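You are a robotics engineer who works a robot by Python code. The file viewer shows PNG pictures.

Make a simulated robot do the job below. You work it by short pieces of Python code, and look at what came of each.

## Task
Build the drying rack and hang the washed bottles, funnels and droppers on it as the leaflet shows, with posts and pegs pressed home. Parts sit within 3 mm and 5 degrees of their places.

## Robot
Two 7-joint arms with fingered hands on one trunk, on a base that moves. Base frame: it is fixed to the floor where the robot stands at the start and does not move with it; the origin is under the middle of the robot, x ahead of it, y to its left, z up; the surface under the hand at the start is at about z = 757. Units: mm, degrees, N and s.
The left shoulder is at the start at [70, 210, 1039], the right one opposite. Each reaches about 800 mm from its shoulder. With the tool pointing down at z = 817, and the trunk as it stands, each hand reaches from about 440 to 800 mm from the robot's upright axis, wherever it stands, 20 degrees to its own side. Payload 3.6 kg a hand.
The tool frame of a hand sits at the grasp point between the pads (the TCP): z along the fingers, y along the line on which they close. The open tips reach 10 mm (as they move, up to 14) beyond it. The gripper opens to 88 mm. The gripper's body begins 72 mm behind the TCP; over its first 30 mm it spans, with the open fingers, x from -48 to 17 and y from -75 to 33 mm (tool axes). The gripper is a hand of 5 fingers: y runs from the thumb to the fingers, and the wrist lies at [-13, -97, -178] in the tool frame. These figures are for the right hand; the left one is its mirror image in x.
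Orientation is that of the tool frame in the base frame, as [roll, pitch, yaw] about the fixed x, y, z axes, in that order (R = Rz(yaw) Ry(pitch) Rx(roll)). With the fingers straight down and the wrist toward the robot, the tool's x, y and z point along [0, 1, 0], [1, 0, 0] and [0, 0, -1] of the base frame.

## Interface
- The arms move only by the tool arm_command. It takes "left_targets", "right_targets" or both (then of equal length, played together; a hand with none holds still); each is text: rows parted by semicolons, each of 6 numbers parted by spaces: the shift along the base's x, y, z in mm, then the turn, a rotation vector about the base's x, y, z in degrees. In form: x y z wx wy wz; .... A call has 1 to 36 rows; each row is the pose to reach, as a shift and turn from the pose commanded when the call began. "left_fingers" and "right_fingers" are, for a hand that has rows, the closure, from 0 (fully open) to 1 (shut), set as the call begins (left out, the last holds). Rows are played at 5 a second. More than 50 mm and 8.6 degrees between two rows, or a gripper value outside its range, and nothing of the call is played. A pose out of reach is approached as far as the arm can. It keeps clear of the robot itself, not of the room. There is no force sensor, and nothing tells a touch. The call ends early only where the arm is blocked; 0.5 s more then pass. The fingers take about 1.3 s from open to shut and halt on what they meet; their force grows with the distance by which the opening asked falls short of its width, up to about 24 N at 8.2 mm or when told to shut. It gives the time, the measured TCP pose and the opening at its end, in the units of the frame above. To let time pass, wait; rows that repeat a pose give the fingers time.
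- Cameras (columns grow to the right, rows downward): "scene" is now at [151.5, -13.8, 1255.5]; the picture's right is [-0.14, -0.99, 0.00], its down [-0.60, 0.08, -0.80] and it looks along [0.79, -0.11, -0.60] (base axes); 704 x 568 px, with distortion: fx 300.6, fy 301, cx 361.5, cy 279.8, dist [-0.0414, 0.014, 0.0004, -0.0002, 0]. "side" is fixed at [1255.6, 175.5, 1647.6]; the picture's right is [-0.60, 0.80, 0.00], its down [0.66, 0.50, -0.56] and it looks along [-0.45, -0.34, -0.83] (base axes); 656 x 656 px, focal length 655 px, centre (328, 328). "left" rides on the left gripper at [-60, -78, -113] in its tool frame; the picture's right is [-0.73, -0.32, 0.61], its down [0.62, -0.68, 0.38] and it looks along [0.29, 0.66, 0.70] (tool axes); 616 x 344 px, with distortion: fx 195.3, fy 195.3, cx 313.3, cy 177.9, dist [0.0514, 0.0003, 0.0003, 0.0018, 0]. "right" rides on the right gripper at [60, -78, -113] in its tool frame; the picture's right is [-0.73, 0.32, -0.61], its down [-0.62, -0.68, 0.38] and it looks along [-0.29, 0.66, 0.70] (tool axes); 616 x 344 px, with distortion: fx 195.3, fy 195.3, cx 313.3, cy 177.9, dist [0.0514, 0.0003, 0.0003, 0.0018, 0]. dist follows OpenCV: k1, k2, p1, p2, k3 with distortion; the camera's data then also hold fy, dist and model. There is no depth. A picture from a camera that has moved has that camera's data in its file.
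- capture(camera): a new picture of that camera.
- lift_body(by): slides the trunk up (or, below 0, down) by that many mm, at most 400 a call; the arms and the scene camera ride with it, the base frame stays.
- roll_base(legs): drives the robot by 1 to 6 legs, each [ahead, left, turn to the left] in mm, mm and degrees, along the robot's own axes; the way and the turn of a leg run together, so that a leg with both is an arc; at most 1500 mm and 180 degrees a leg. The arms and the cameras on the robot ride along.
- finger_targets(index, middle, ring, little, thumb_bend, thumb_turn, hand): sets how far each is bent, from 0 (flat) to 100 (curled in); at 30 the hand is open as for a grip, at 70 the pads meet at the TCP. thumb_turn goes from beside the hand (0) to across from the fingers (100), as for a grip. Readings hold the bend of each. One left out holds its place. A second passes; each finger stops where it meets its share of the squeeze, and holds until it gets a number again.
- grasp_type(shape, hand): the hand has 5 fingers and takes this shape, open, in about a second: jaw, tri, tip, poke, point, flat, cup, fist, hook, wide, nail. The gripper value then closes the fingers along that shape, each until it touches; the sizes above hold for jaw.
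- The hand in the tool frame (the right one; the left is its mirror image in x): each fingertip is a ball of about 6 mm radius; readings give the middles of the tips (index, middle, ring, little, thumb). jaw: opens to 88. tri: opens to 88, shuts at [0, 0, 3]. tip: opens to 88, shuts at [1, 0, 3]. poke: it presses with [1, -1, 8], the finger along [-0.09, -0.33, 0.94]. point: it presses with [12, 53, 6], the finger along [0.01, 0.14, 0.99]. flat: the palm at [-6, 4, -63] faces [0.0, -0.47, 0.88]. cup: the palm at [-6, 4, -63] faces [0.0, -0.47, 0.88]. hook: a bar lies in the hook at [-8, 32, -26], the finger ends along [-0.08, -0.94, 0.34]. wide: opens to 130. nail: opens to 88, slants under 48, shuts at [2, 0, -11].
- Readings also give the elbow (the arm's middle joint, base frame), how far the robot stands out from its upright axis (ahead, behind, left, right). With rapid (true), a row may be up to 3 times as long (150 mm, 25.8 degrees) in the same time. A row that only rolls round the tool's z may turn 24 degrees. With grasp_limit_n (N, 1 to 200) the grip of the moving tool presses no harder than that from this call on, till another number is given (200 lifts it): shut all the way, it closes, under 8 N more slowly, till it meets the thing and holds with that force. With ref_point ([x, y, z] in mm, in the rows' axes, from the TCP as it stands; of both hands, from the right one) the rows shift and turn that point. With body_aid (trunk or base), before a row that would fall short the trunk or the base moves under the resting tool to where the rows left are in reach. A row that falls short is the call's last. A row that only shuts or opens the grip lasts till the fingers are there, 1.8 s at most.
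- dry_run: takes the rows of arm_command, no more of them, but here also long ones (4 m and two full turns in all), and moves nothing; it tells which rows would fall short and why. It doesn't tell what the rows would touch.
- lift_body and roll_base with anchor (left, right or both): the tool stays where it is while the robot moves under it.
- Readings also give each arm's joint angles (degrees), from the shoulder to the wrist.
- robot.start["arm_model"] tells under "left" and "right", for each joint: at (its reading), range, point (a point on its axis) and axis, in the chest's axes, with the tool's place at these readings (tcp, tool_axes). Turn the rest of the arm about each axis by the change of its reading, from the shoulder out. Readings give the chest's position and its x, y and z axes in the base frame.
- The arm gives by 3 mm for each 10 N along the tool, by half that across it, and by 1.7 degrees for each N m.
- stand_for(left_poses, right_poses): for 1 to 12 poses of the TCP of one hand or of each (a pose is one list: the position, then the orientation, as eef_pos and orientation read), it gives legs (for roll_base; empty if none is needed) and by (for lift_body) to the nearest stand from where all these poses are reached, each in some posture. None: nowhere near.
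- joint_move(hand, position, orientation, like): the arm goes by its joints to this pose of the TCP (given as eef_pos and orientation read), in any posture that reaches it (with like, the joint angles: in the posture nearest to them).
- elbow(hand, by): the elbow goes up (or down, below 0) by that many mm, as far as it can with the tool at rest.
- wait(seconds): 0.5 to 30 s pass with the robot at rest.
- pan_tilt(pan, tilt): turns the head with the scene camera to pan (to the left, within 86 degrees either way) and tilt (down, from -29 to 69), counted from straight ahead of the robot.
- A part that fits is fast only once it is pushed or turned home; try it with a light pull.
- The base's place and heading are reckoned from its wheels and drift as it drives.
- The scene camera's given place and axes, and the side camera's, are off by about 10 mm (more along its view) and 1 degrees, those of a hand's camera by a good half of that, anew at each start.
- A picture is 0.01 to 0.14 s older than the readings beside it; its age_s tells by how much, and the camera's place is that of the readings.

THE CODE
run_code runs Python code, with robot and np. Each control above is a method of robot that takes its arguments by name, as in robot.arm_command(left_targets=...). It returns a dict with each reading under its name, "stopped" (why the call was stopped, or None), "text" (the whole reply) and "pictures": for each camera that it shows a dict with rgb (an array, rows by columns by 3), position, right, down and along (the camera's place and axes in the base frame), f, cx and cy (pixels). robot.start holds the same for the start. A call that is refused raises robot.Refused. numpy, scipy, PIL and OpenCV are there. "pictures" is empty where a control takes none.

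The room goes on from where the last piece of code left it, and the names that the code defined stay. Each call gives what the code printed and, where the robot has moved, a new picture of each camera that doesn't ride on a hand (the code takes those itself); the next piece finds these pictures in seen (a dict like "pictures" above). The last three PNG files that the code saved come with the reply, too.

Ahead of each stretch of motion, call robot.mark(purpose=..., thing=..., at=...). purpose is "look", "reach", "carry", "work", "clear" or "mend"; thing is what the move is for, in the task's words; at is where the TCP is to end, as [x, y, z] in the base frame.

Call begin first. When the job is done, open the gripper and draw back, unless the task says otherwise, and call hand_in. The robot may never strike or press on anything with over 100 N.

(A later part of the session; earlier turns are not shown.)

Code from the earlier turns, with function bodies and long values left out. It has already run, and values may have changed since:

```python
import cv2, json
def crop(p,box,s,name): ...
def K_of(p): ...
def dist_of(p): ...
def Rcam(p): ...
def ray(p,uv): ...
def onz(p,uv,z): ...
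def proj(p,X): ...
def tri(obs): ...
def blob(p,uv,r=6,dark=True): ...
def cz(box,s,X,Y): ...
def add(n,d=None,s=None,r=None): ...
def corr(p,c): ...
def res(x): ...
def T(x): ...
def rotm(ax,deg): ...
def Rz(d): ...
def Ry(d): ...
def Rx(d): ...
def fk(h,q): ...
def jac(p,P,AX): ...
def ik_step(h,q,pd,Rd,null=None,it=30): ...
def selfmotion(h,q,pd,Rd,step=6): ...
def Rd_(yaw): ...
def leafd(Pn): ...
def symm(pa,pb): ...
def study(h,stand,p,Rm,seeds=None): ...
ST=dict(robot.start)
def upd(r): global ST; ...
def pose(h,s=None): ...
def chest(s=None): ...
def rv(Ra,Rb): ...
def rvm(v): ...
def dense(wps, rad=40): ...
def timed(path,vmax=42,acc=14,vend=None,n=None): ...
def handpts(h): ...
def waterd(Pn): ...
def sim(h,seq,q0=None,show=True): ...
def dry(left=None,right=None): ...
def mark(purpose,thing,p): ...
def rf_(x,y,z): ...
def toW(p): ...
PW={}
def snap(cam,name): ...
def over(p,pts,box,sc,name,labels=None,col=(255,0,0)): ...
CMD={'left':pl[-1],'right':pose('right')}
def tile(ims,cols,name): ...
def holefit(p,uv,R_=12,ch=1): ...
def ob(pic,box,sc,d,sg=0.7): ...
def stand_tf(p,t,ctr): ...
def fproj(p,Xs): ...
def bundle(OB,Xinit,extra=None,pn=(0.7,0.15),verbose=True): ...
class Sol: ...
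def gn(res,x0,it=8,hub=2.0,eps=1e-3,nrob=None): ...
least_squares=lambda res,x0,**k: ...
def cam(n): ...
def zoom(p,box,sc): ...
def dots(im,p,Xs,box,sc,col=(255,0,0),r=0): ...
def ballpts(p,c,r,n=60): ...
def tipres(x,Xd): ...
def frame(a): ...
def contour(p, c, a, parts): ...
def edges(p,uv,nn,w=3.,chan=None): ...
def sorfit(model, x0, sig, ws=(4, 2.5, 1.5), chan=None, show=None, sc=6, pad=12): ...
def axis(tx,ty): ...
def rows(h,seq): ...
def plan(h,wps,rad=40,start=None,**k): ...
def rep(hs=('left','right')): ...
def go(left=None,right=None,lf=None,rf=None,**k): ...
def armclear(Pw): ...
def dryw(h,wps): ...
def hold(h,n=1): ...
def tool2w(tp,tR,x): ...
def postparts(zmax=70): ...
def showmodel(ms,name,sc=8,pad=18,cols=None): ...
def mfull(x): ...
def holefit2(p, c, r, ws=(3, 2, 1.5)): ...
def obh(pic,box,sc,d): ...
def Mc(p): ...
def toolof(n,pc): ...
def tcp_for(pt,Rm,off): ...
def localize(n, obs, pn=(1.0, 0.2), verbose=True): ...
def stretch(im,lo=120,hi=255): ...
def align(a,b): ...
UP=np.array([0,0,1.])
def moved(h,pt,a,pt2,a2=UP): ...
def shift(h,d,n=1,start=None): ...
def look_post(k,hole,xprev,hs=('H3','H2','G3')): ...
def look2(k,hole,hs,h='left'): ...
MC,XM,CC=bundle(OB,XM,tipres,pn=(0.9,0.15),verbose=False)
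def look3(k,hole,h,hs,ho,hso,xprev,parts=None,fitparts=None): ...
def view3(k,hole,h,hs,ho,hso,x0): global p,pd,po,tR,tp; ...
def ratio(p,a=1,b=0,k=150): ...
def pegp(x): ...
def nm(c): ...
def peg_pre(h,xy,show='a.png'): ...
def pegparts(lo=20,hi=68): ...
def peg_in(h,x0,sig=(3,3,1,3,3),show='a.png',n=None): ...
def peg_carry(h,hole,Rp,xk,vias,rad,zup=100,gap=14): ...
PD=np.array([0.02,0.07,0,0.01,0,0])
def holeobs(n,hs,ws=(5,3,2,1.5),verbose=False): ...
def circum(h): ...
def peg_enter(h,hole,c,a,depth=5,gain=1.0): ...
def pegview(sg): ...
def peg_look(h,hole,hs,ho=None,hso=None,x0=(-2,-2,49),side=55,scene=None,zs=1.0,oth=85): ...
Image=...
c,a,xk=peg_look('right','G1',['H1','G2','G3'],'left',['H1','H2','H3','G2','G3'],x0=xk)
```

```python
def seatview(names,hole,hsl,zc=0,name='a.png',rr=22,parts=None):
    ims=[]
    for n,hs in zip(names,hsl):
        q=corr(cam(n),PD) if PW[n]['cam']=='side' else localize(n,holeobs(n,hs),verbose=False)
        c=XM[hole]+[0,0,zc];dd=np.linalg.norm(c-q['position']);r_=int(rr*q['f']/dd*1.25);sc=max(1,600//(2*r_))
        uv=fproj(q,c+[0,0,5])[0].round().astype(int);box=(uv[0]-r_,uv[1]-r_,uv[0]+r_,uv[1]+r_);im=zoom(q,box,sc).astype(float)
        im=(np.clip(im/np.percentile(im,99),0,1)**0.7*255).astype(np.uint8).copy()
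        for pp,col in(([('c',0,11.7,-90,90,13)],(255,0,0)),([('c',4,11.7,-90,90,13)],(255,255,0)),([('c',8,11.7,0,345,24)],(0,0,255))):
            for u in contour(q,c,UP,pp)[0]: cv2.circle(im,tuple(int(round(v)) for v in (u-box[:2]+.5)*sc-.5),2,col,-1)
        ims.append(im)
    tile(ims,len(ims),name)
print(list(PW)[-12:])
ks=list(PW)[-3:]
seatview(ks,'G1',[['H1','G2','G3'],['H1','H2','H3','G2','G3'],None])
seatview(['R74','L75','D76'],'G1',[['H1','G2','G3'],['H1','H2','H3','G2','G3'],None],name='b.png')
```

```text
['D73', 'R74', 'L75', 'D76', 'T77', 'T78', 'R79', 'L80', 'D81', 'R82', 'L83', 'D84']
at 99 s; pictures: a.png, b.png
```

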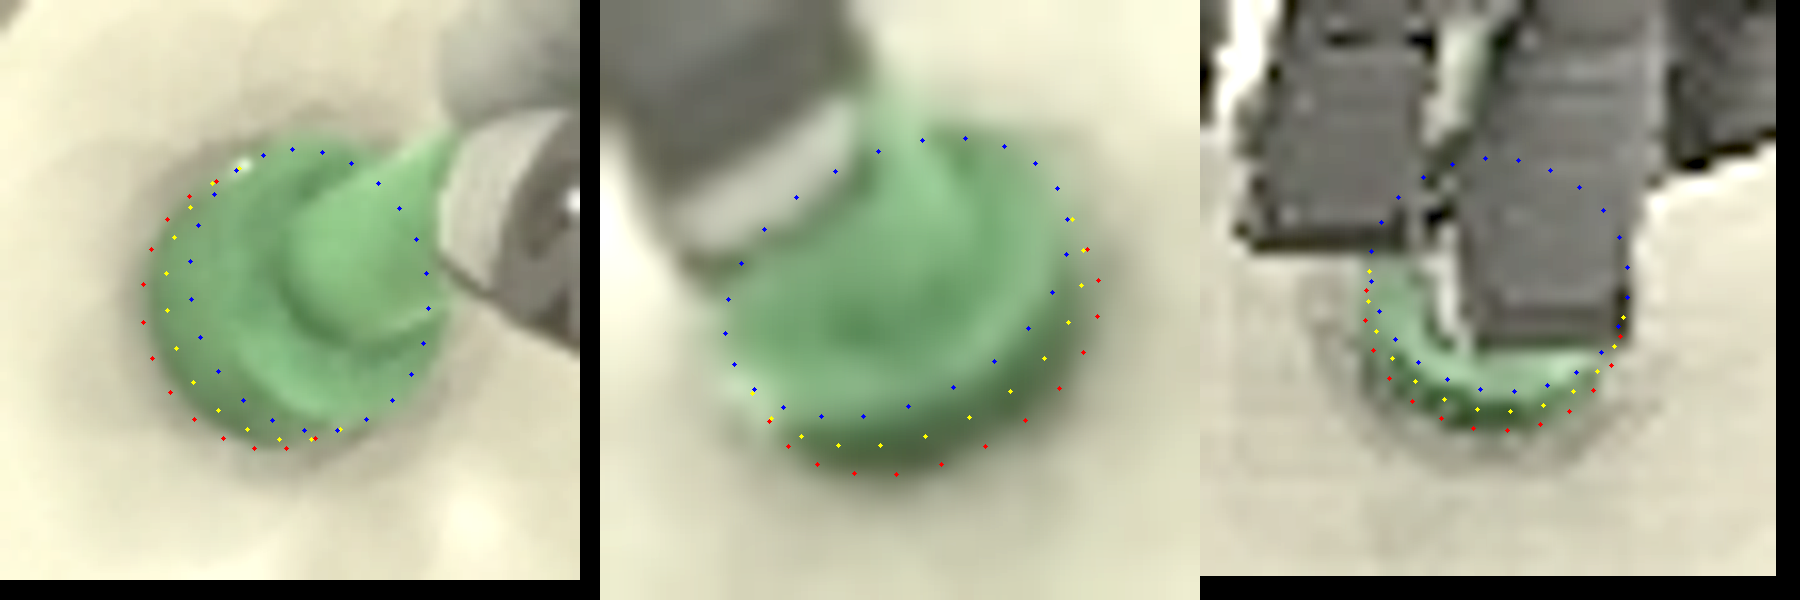

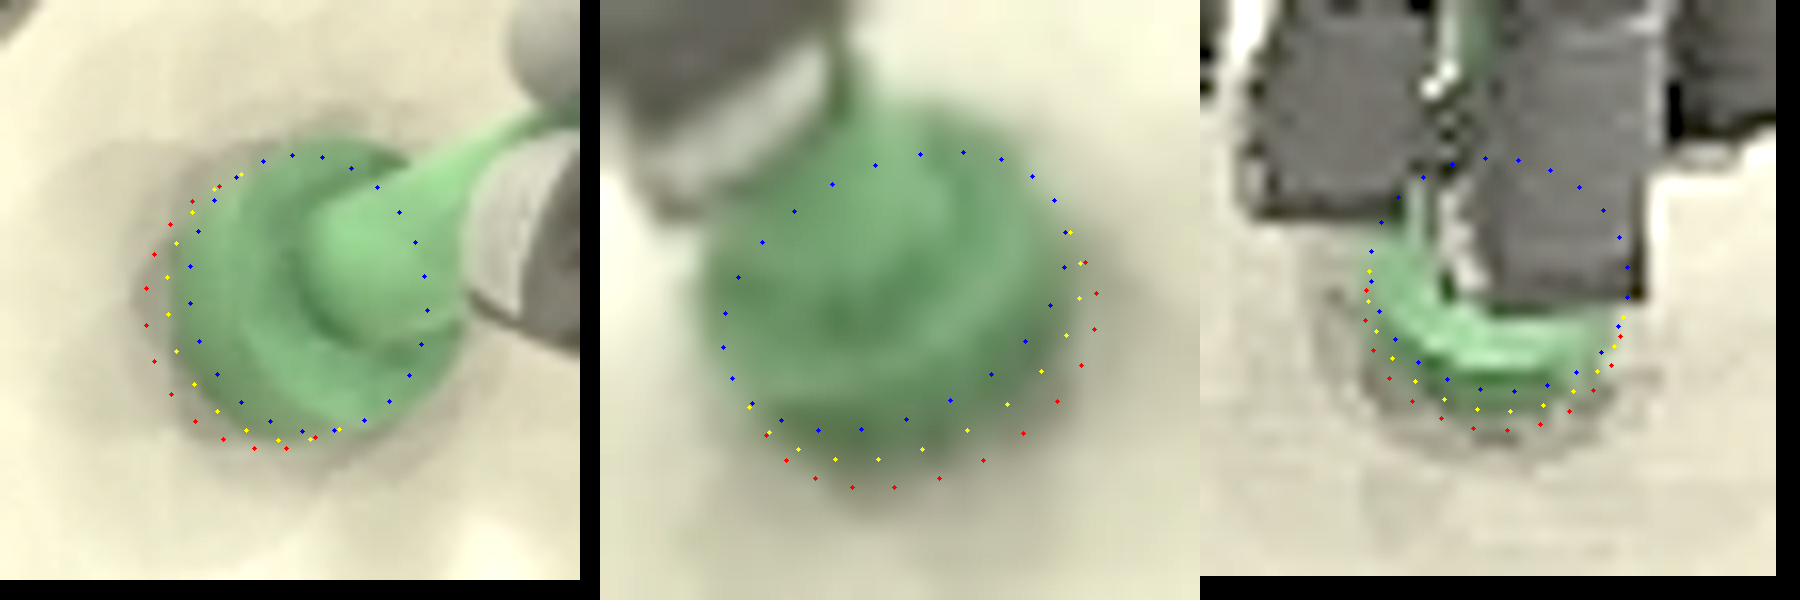

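```python
mark('work','peg',CMD['right'][0]+[0,0,12])
go(right=shift('right',[0.5,-0.5,12],3))
c,a,xk=peg_look('right','G1',['H1','G2','G3'],'left',['H1','H2','H3','G2','G3'],x0=(-2,-2,48))
seatview(list(PW)[-3:],'G1',[['H1','G2','G3'],['H1','H2','H3','G2','G3'],None])
print(ST['right_fingertips'])
```

```text
right [560.4 643.9 829.6] err [-2.4 -0.3 -1.7] [-0.1  0.1 -0.1] open 1.9 q [ 42 -10 -93  60  71 -41 -42] elbow [ 458  298 1108] leaf 71
t 99.7 chest z 1327.0 stopped None
R85 ['H1', 'G2', 'G3']
L86 ['H1', 'H2', 'H3', 'G2', 'G3']
tips centre [-5.4  3.9] 9.4
fit [-4.85 -0.16 44.91 -5.64  1.34] +- [0.11 0.11 0.18 0.27 0.22] med res 0.24 inl 0.90
collar [ 0.1 -0.4  3.4] lean [1.3 0.3] pin tip [-0.2 -0.4 -5.6] tcp-cmd [-4.7  0.1 -2.6]
[[3.7, 1.4, 2.3], [-11.7, 10.9, 5.3], [-23.4, -1.2, -0.3], [-35.8, 1.4, -10.2], [-1.2, -4.5, 0.5]]
at 100 s; pictures: scene, side, a.png
```

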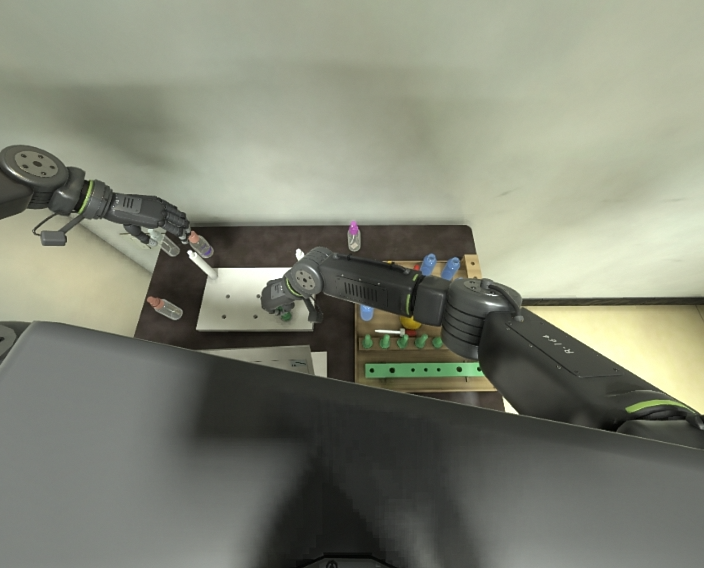

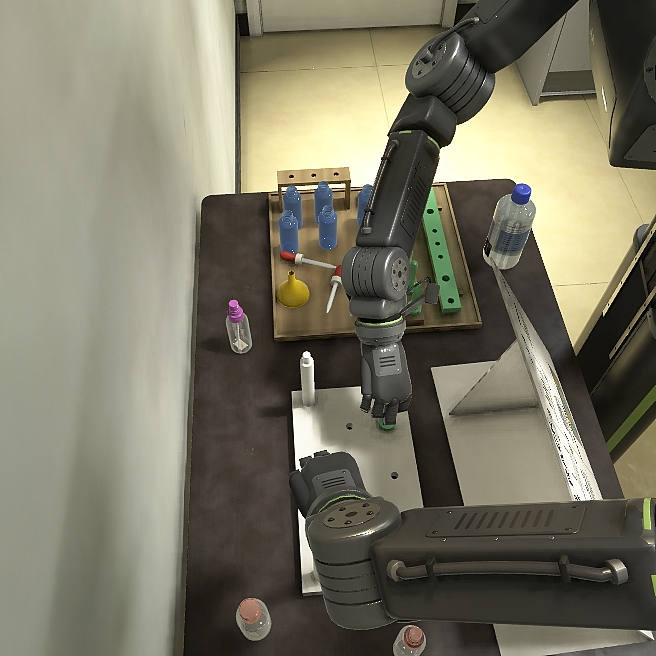

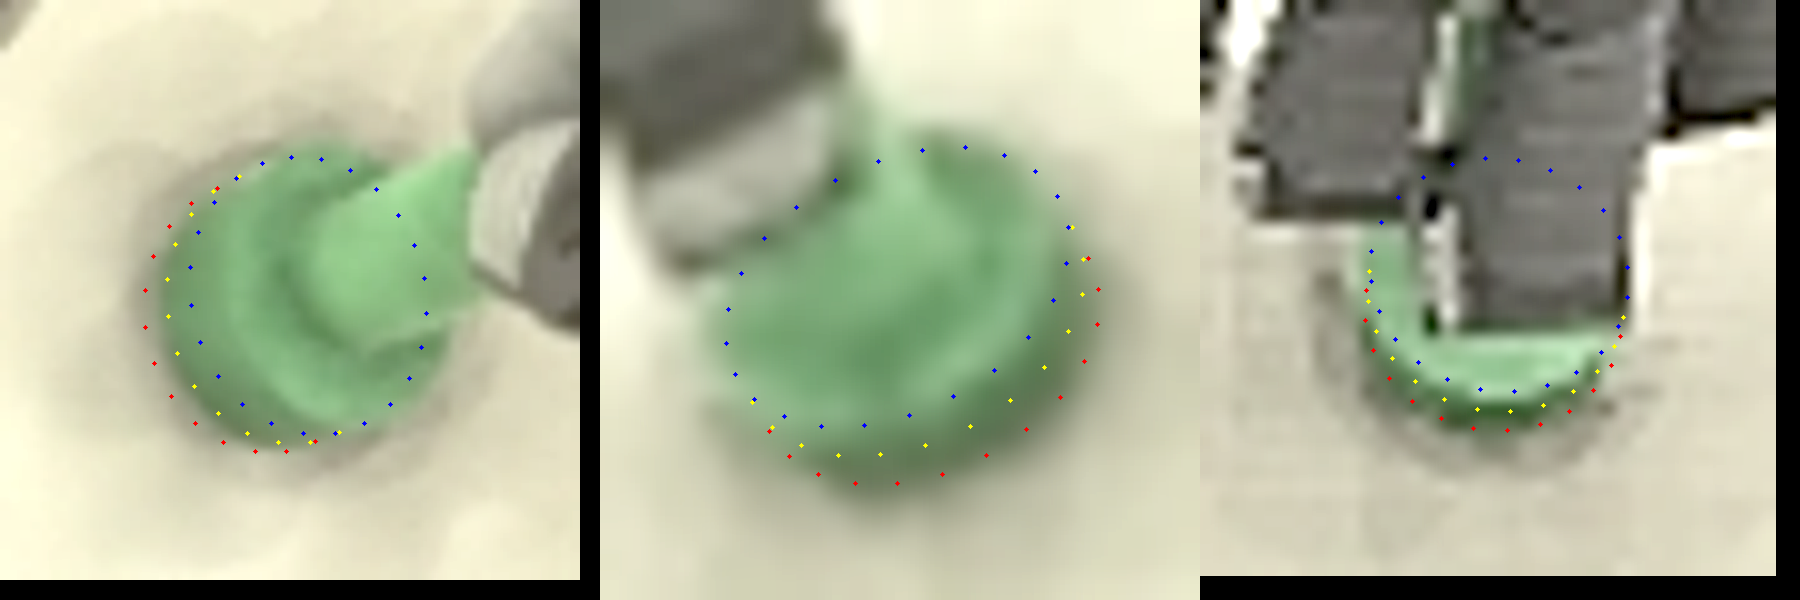

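```python
mark('work','peg',CMD['right'][0]+[0,0,3])
go(right=shift('right',[0.5,0.5,3],1))
c,a,xk=peg_look('right','G1',['H1','G2','G3'],'left',['H1','H2','H3','G2','G3'],x0=(-4,0,48))
seatview(list(PW)[-3:],'G1',[['H1','G2','G3'],['H1','H2','H3','G2','G3'],None])
print(ST['right_fingertips'])
```

```text
right [560.6 644.9 830.5] err [-2.7  0.2 -3.8] [-0.1  0.1 -0.1] open 1.3 q [ 42 -10 -93  60  71 -41 -42] elbow [ 458  297 1107] leaf 73
t 100.4 chest z 1326.0 stopped None
R88 ['H1', 'G2', 'G3']
L89 ['H1', 'H2', 'H3', 'G2', 'G3']
tips centre [-5.2  3.3] 9.7
fit [-3.37 -2.09 45.99 -5.79 -0.33] +- [0.12 0.12 0.19 0.36 0.35] med res 0.16 inl 0.88
collar [ 0.5 -0.   3. ] lean [3.3 0.7] pin tip [-0.1 -0.2 -6. ] tcp-cmd [-3.6  1.9 -4.9]
[[3.9, -0.1, 1.1], [-8.8, 12.2, 5.9], [-23.4, -1.2, -0.3], [-35.5, 0.7, -10.4], [-0.5, -5.2, 1.5]]
at 100 s; pictures: scene, side, a.png
```

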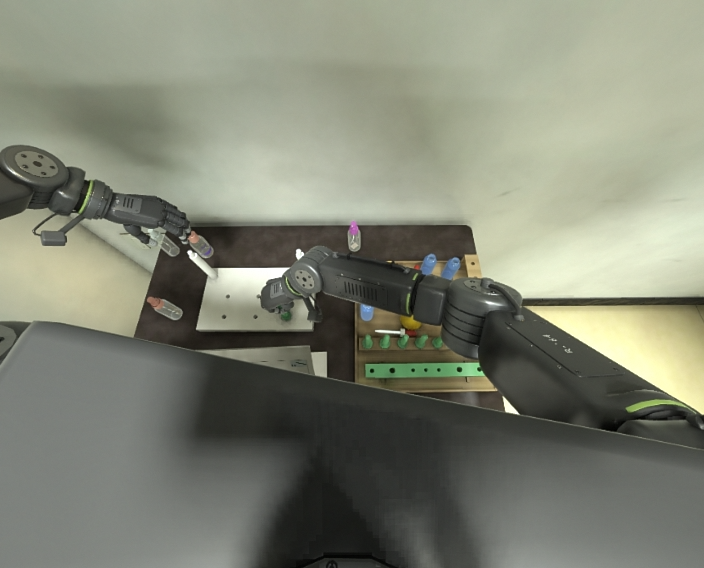

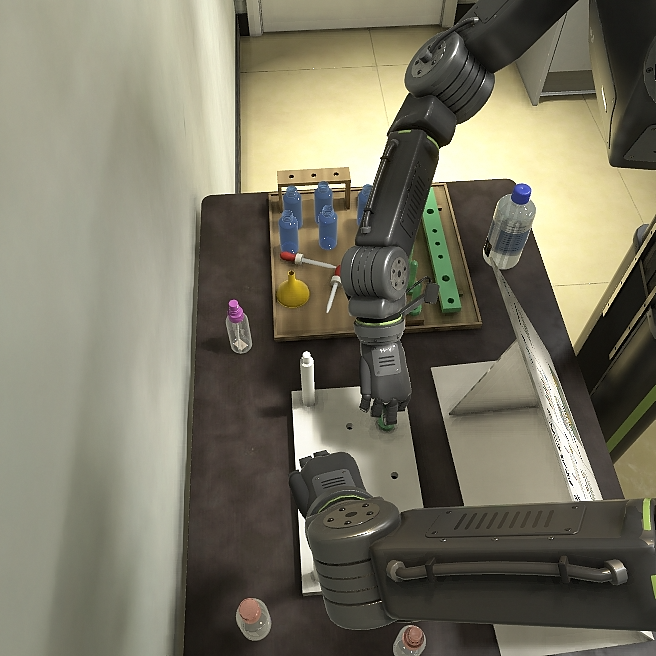

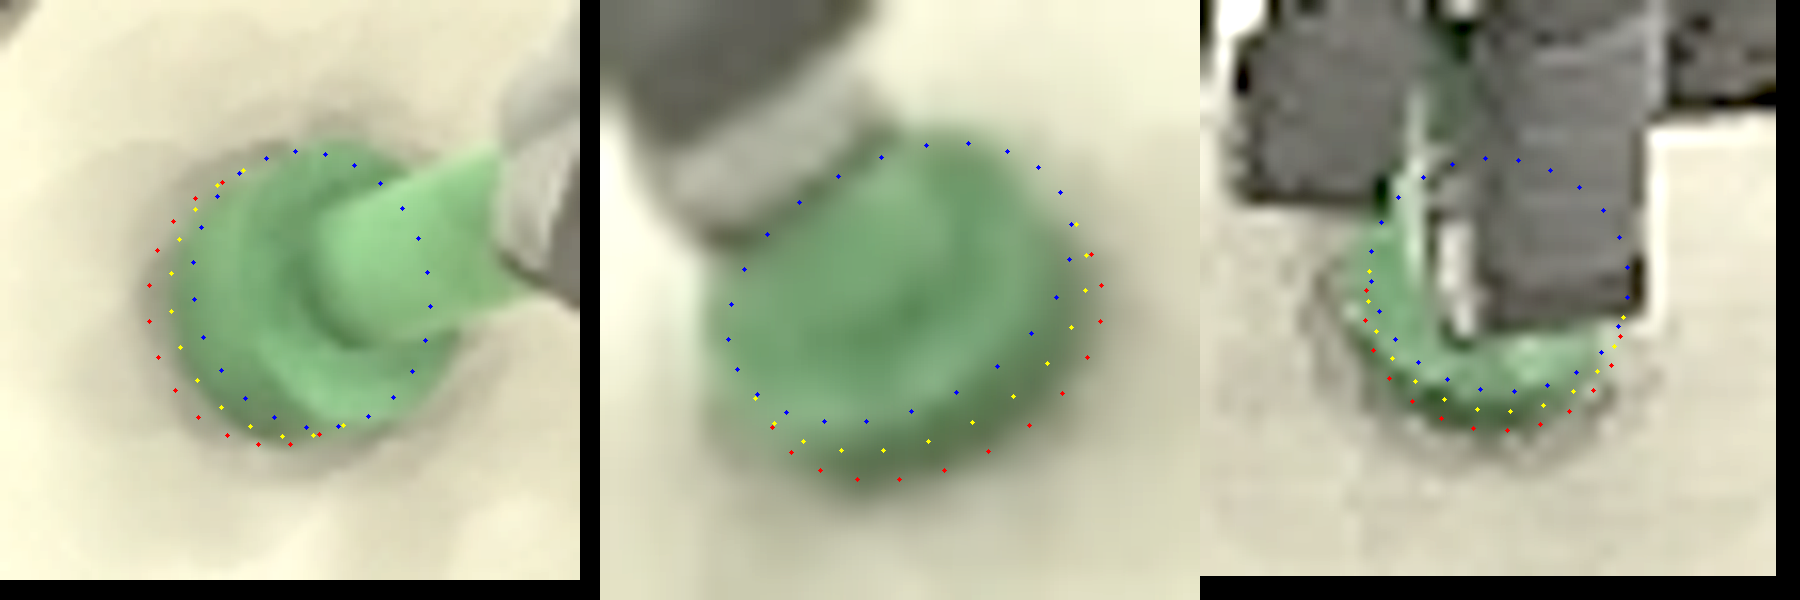

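```python
go(right=shift('right',[-3,-0.5,0.5],1)*2)
c,a,xk=peg_look('right','G1',['H1','G2','G3'],'left',['H1','H2','H3','G2','G3'],x0=(-4,0,48))
seatview(list(PW)[-3:],'G1',[['H1','G2','G3'],['H1','H2','H3','G2','G3'],None])
print(ST['right_fingertips'])
Image.fromarray(zoom(PW[list(PW)[-3]],(150,100,450,344),4)).save('b.png')
```

```text
right [561.  644.9 831.1] err [ 0.7  0.7 -3.7] [-0.2  0.1 -0.1] open 0.6 q [ 42 -10 -93  61  70 -41 -41] elbow [ 456  293 1110] leaf 71
t 101.0 chest z 1326.0 stopped None
R91 ['H1', 'G2', 'G3']
L92 ['H1', 'H2', 'H3', 'G2', 'G3']
tips centre [-5.   2.9] 9.3
fit [-2.83 -1.2  46.71 -4.74  1.07] +- [0.12 0.12 0.2  0.34 0.29] med res 0.16 inl 0.83
collar [ 0.2 -0.1  3.2] lean [2.5 1.4] pin tip [-0.2 -0.4 -5.8] tcp-cmd [-0.2  1.5 -4.5]
[[3.0, -1.8, 1.3], [-9.3, 11.2, 5.8], [-23.4, -1.2, -0.3], [-35.5, 0.7, -10.4], [-0.3, -5.1, 1.5]]
at 101 s; pictures: scene, side, a.png, b.png
```

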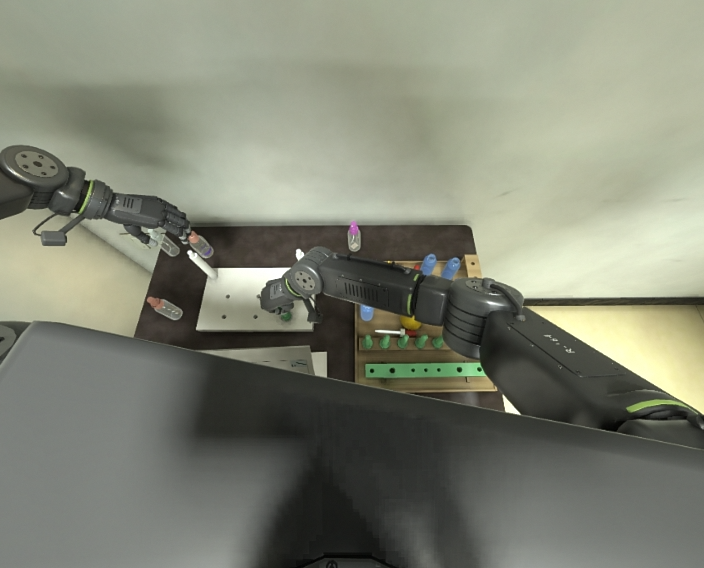

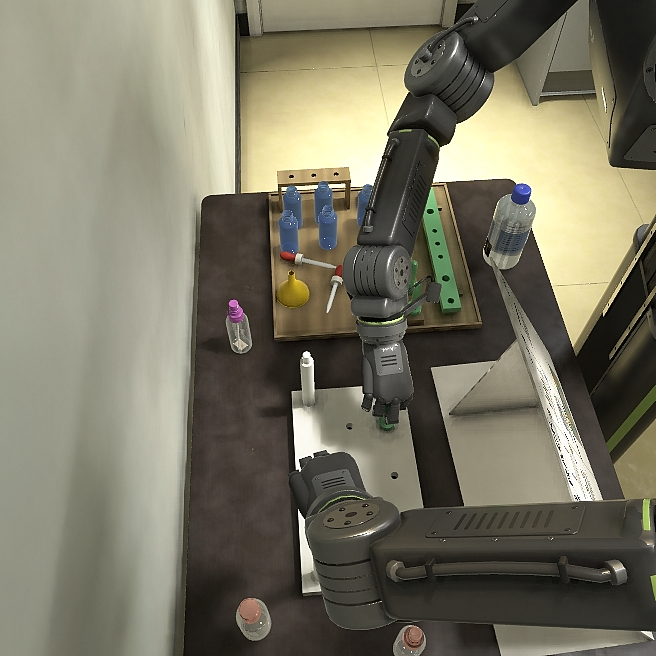

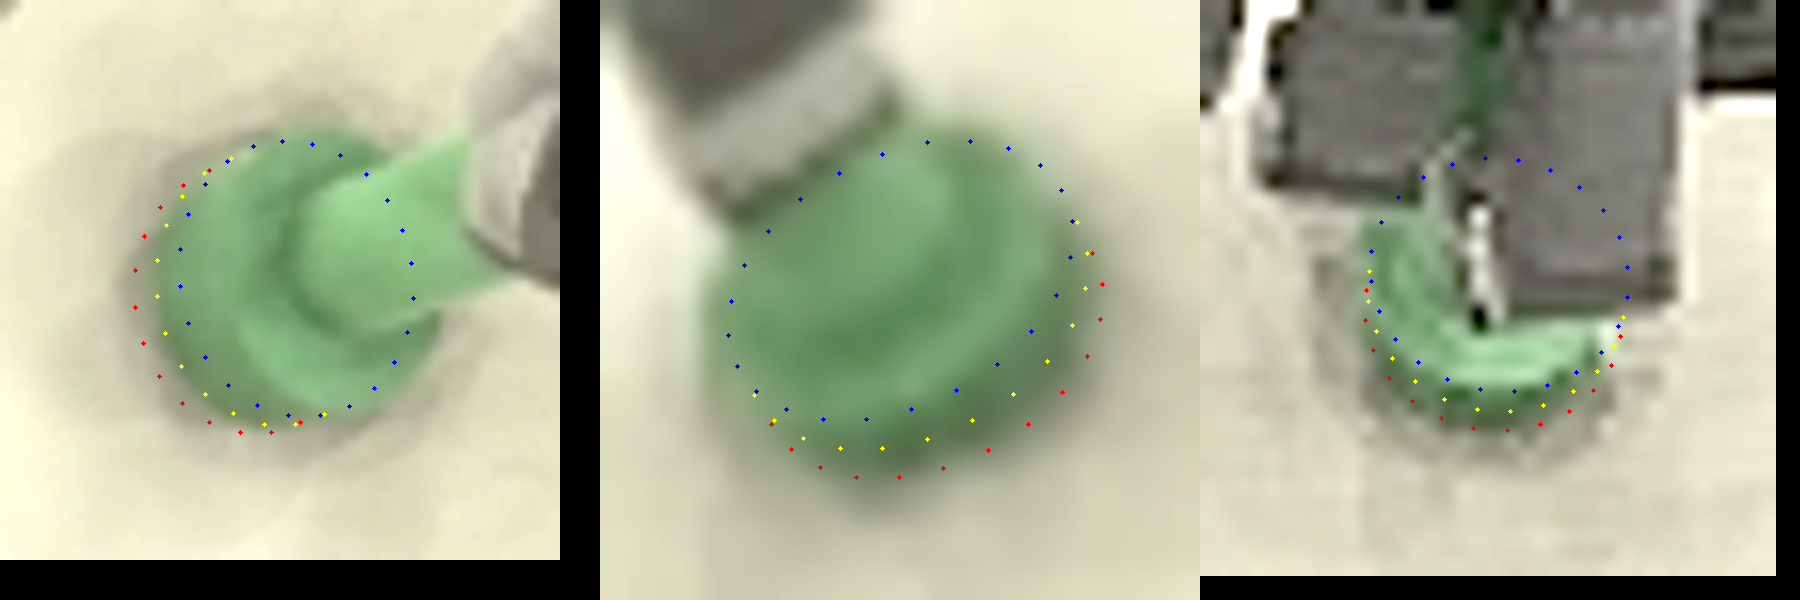

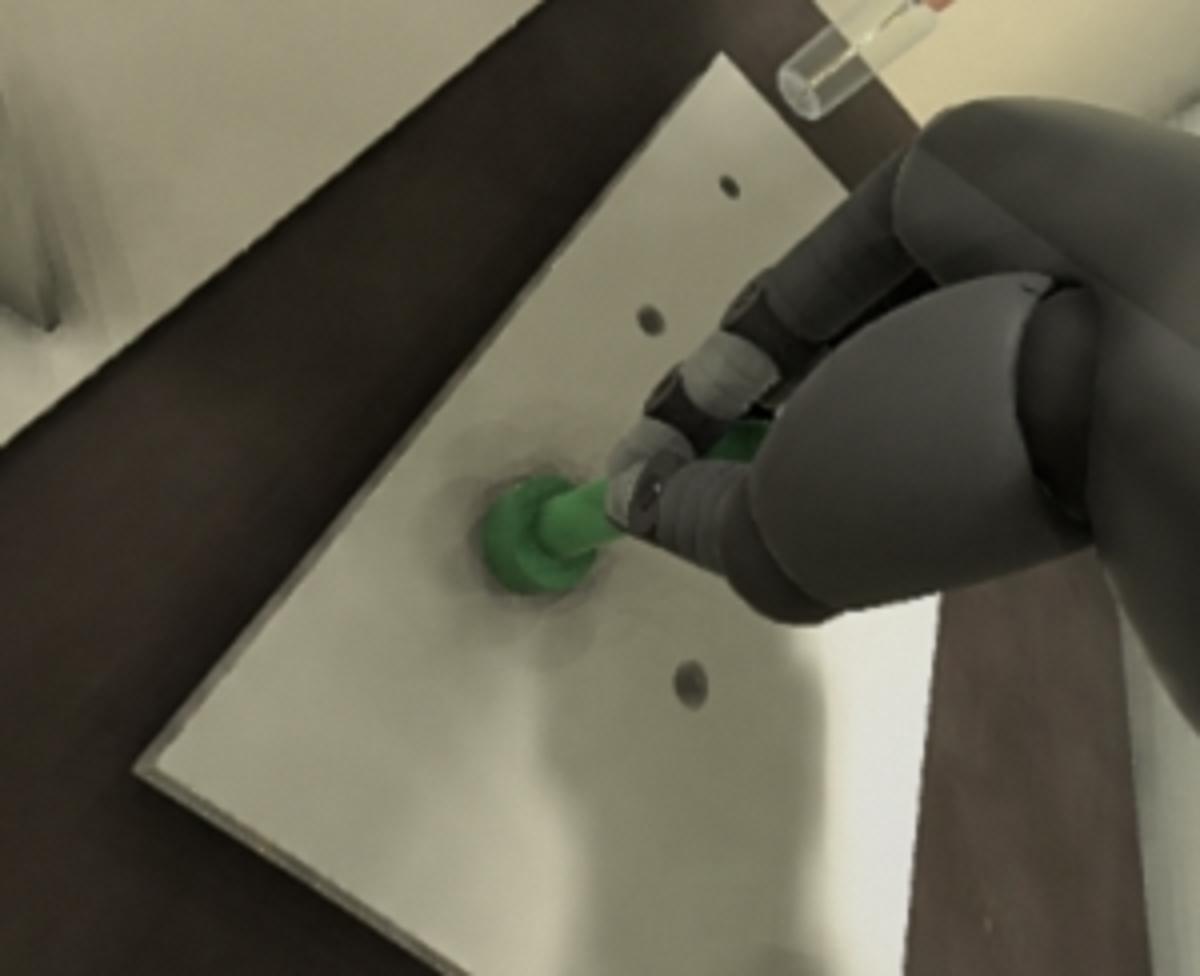

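```python
mark('clear','peg',CMD['right'][0]+[0,0,-5])
go(right=shift('right',[1,0,-6],2))
go(right=shift('right',[0,0,0],2),rf=0.6)
def peg_stand(hole,views,x0=(0,0,0,0,0),name='a.png'):
    vs=[]
    for h,hs,parts in views:
        n=nm(h if h!='side' else 'D');snap(h,n)
        q=corr(cam(n),PD) if h=='side' else localize(n,holeobs(n,hs),verbose=False);vs.append((q,parts))
    ims=[]
    for q,parts in vs:
        c=XM[hole];uv=fproj(q,np.array([c,c+[0,0,75]]));dd=np.linalg.norm(c+[0,0,40]-q['position']);r_=int(20*q['f']/dd*1.3)
        lo=(uv.min(0)-r_).astype(int);hi=(uv.max(0)+r_).astype(int);box=(lo[0],lo[1],hi[0],hi[1]);sc=max(1,int(620/max(hi-lo)));im=zoom(q,box,sc).astype(float)
        im=(np.clip(im/np.percentile(im,99),0,1)**0.7*255).astype(np.uint8).copy()
        for pp,col in(([('c',0,11.7,-90,90,13)],(255,0,0)),([('c',10,11.7,0,345,24)],(0,0,255)),([('s',12,6,70,6,8),('c',72,6,90,270,7)],(255,255,0))):
            for u in contour(q,c,UP,pp)[0]: cv2.circle(im,tuple(int(round(v)) for v in (u-box[:2]+.5)*sc-.5),2,col,-1)
        ims.append(im)
    tile(ims,len(ims),name);return vs
vs=peg_stand('G1',[('right',['H1','G2','G3'],None),('left',['H1','H2','H3','G2','G3'],None),('side',None,None)],name='b.png')
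seatview(list(PW)[-3:],'G1',[['H1','G2','G3'],['H1','H2','H3','G2','G3'],None])
```

```text
right [560.7 645.5 830.2] err [-0.6  1.3  1.4] [0.3 0.1 0.1] open 0.0 q [ 42 -11 -93  60  71 -41 -42] elbow [ 457  296 1108] leaf 71
t 102.0 chest z 1328.0 stopped None
right [561.4 645.  828.3] err [ 0.1  0.8 -0.5] [0.  0.2 0. ] open 34.6 q [ 42 -11 -93  60  71 -41 -42] elbow [ 457  297 1107] leaf 71
t 103.6 chest z 1328.0 stopped None
at 104 s; pictures: scene, side, b.png, a.png
```

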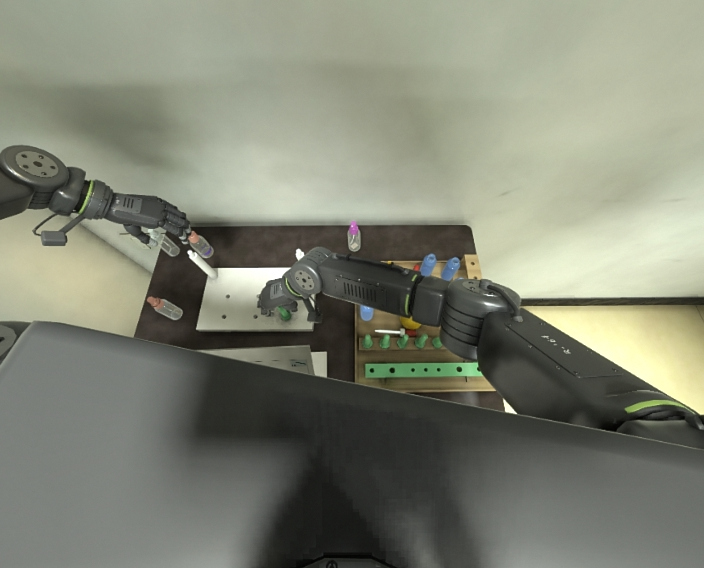

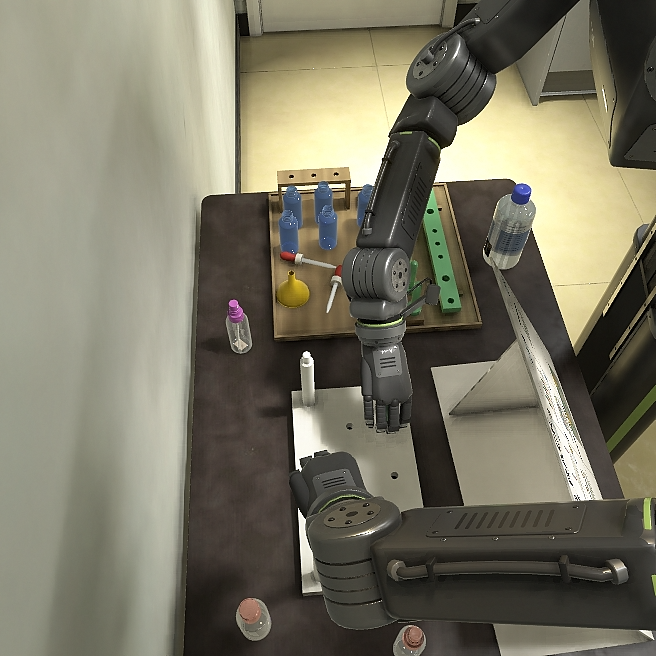

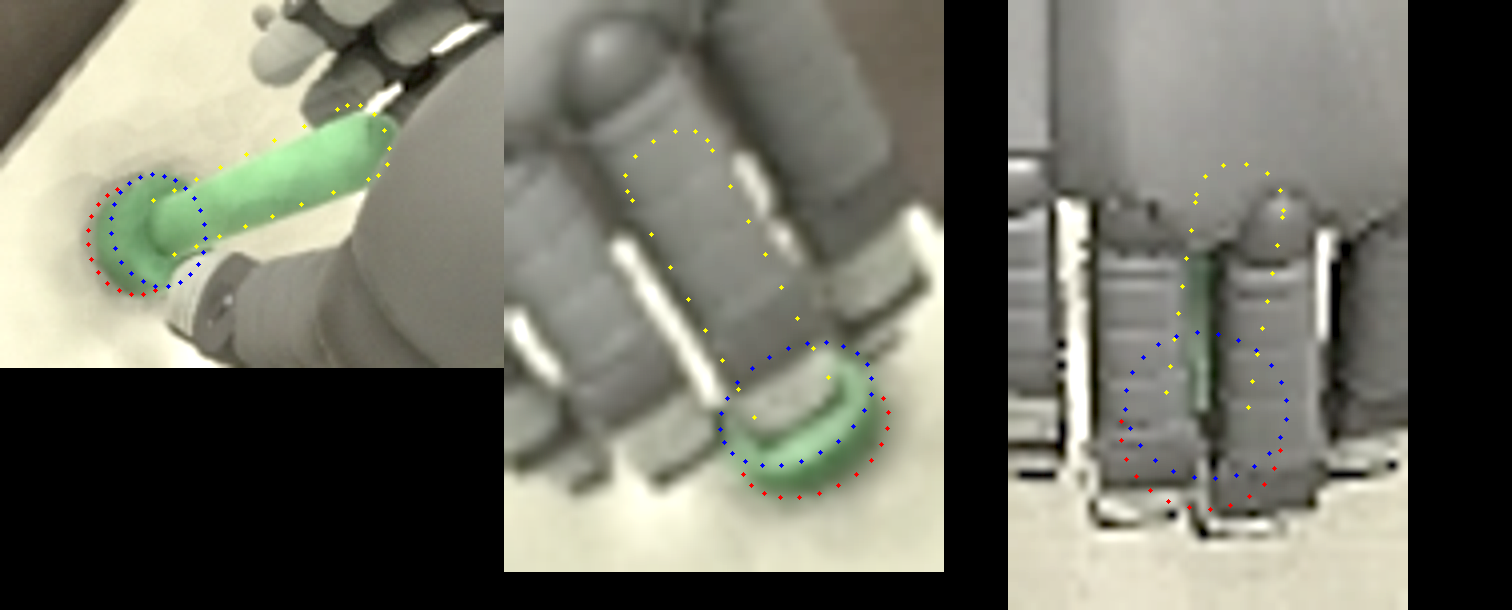

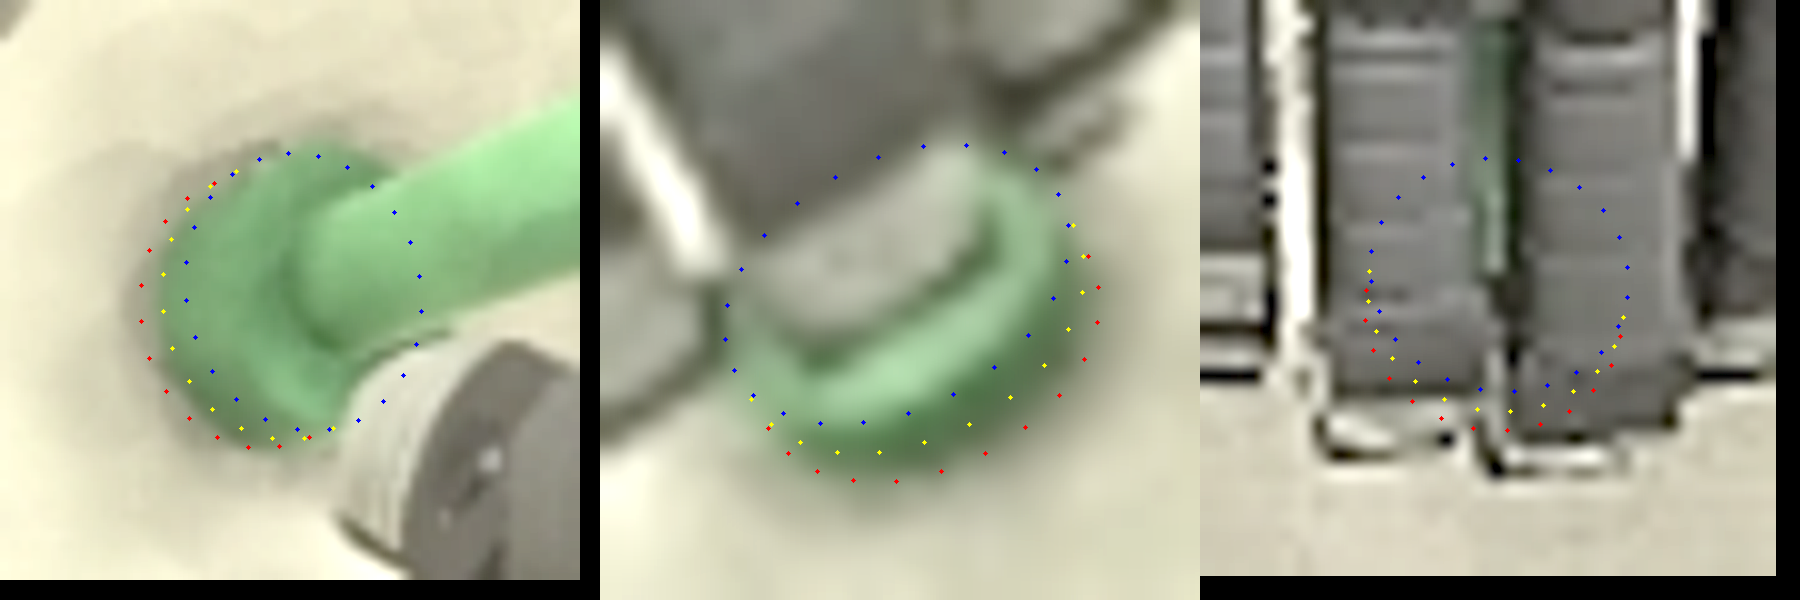

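```python
print(list(PW)[-6:])
def rect(q,c,a=UP,w=16,z0=-14,z1=30,sc=14):
    # resample the picture on the plane through the axis that faces the camera
    v=q['position']-c;f1=v-(v@a)*a;f1/=np.linalg.norm(f1);f2=np.cross(a,f1)
    u=np.arange(-w*sc,w*sc)/sc;z=np.arange(z1*sc,z0*sc,-1)/sc;U,Z=np.meshgrid(u,z)
    uv=fproj(q,(c+U[...,None]*f2+Z[...,None]*a).reshape(-1,3)).astype(np.float32)
    im=cv2.remap(q['rgb'],uv[:,0].reshape(U.shape),uv[:,1].reshape(U.shape),cv2.INTER_CUBIC).astype(float)
    im=(np.clip(im/np.percentile(im,99),0,1)**0.8*255).astype(np.uint8).copy()
    for zz in range(int(z0/5)*5,z1,5): cv2.line(im,(0,int((z1-zz)*sc)),(14,int((z1-zz)*sc)),(255,0,0),1);cv2.putText(im,str(zz),(16,int((z1-zz)*sc)+4),0,.4,(255,0,0),1)
    cv2.line(im,(w*sc,0),(w*sc,im.shape[0]),(0,0,255),1)
    print('elev %.1f az %.0f'%(np.degrees(np.arcsin(v@a/np.linalg.norm(v))),np.degrees(np.arctan2(f1[1],f1[0]))),'d %.0f'%np.linalg.norm(v))
    return im
ims=[]
for n in ['R74','R82','R91',list(PW)[-3]]:
    q=localize(n,holeobs(n,['H1','G2','G3']),verbose=True);ims.append(rect(q,XM['G1'],z0=-30,z1=45,sc=11,w=18))
tile(ims,4,'a.png')
ims=[]
for n in ['L75','L83','L92',list(PW)[-2]]:
    q=localize(n,holeobs(n,['H1','H2','H3','G2','G3']),verbose=True);ims.append(rect(q,XM['G1'],z0=-25,z1=35,sc=11,w=18))
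tile(ims,4,'b.png')
```

```text
['R91', 'L92', 'D93', 'R94', 'L95', 'D96']
R74 loc [-1.2  -0.57  0.93 -0.05  0.05 -0.23] res [0.17 0.15]
elev 58.5 az -122 d 185
R82 loc [-0.45 -1.27  0.95 -0.17  0.02 -0.09] res [0.11 0.06]
elev 57.1 az -122 d 179
R91 loc [-0.72 -0.51  0.91 -0.09  0.   -0.17] res [0.16 0.11 0.09]
elev 58.1 az -123 d 186
R94 loc [-0.2  -0.23 -0.02 -0.05  0.04  0.01] res [0.02]
elev 57.8 az -122 d 183
L75 loc [ 0.32 -0.07 -0.18 -0.05 -0.09  0.  ] res [0.12 0.05 0.06 0.17 0.03]
elev 51.3 az 85 d 415
L83 loc [ 0.82 -0.01 -0.21  0.01 -0.22  0.03] res [0.06 0.1  0.05 0.1  0.02]
elev 51.5 az 85 d 415
L92 loc [ 0.51  0.   -0.86 -0.04 -0.19  0.01] res [0.11 0.02 0.1  0.05 0.08]
elev 51.3 az 85 d 414
L95 loc [ 0.47  0.05 -0.8  -0.05 -0.18  0.  ] res [0.17 0.03 0.09 0.11 0.06]
elev 51.3 az 85 d 414
at 104 s; pictures: a.png, b.png
```

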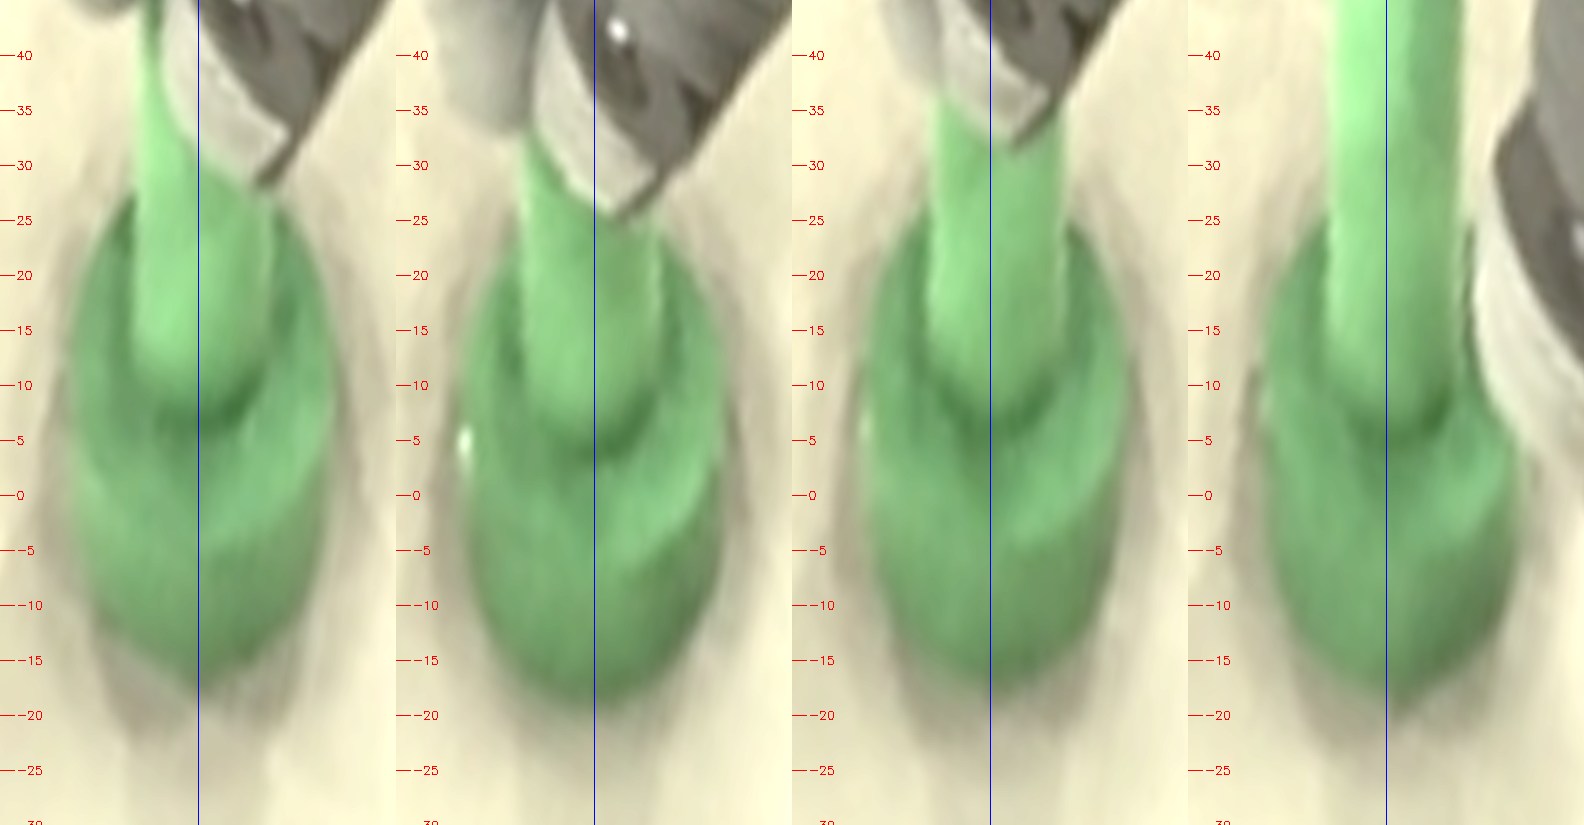

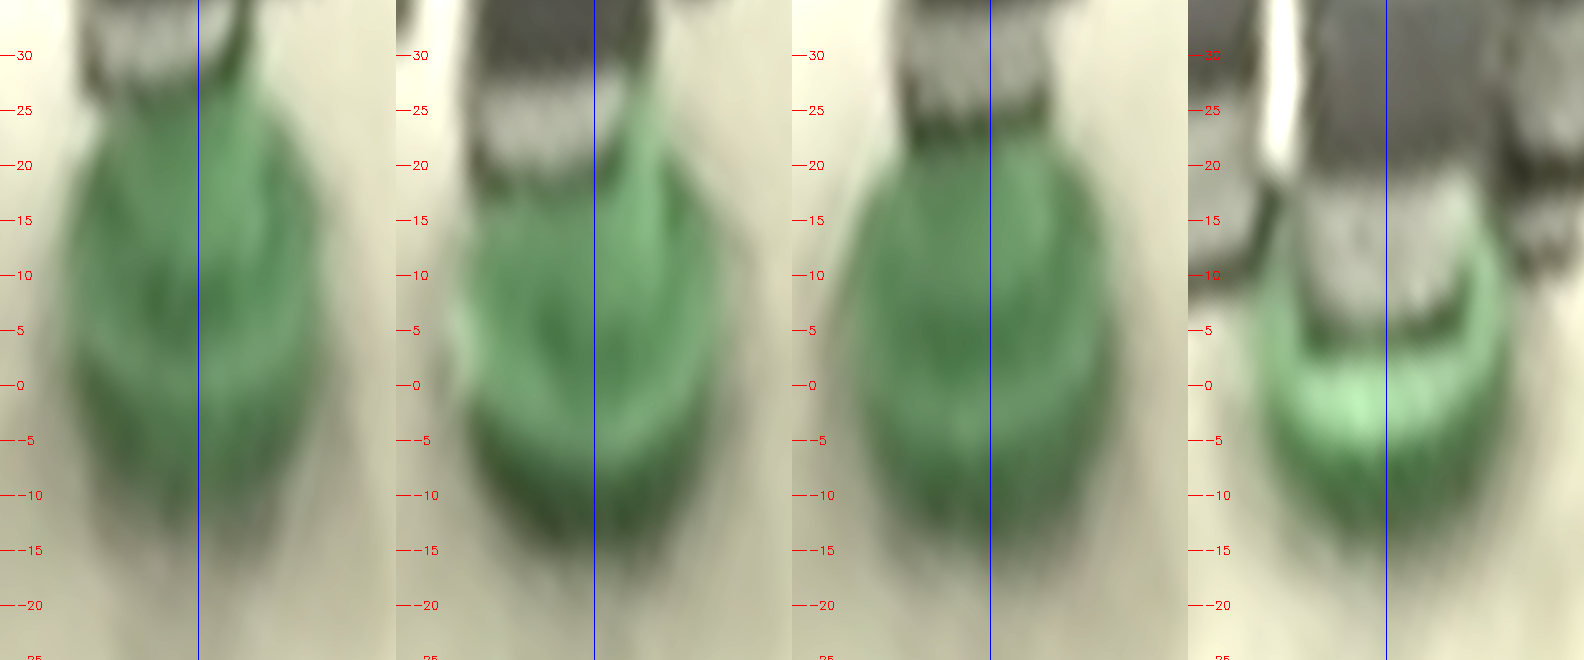

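```python
p0,R0_=CMD['right']
t,_n=None,None
pr,Rr=pose('right');print('peg in tool',Rr.T@(XM['G1']+[0,0,48]-pr))
tgt=np.array([561.3,644.6,805.5])
seq=plan('right',[(tgt,R0_)],vend=(8,6));sim('right',seq)
mark('mend','peg',tgt)
go(right=seq)
n=nm('right');snap('right',n);Image.fromarray(zoom(PW[n],(150,100,450,344),4)).save('b.png')
q=localize(n,holeobs(n,['H1','G2','G3'],verbose=True));tp,tR=toolof(n,q);print('peg in tool',tR.T@(XM['G1']+[0,0,12]-tp))
```

```text
peg in tool [-1.3  1.2  0. ]
right n 3 fails [0, 1, 2] clear arm/hand/water/wall [ 93.  83. 228. 210.] q [  46.   -8. -105.   55.   81.  -33.  -41.] elbow [ 468.  282. 1116.]
right [560.7 645.9 805.4] err [-0.6  1.3 -0.1] [0.  0.2 0. ] open 34.9 q [ 40 -13 -92  52  74 -39 -50] elbow [ 445  309 1101] leaf 68
t 104.5 chest z 1326.0 stopped None
R97 ['G3']
R97 loc [-0.32 -0.71 -0.11 -0.14  0.06  0.03] res [0.06]
peg in tool [-2.9 -0.7 13.2]
at 105 s; pictures: scene, side, b.png
```

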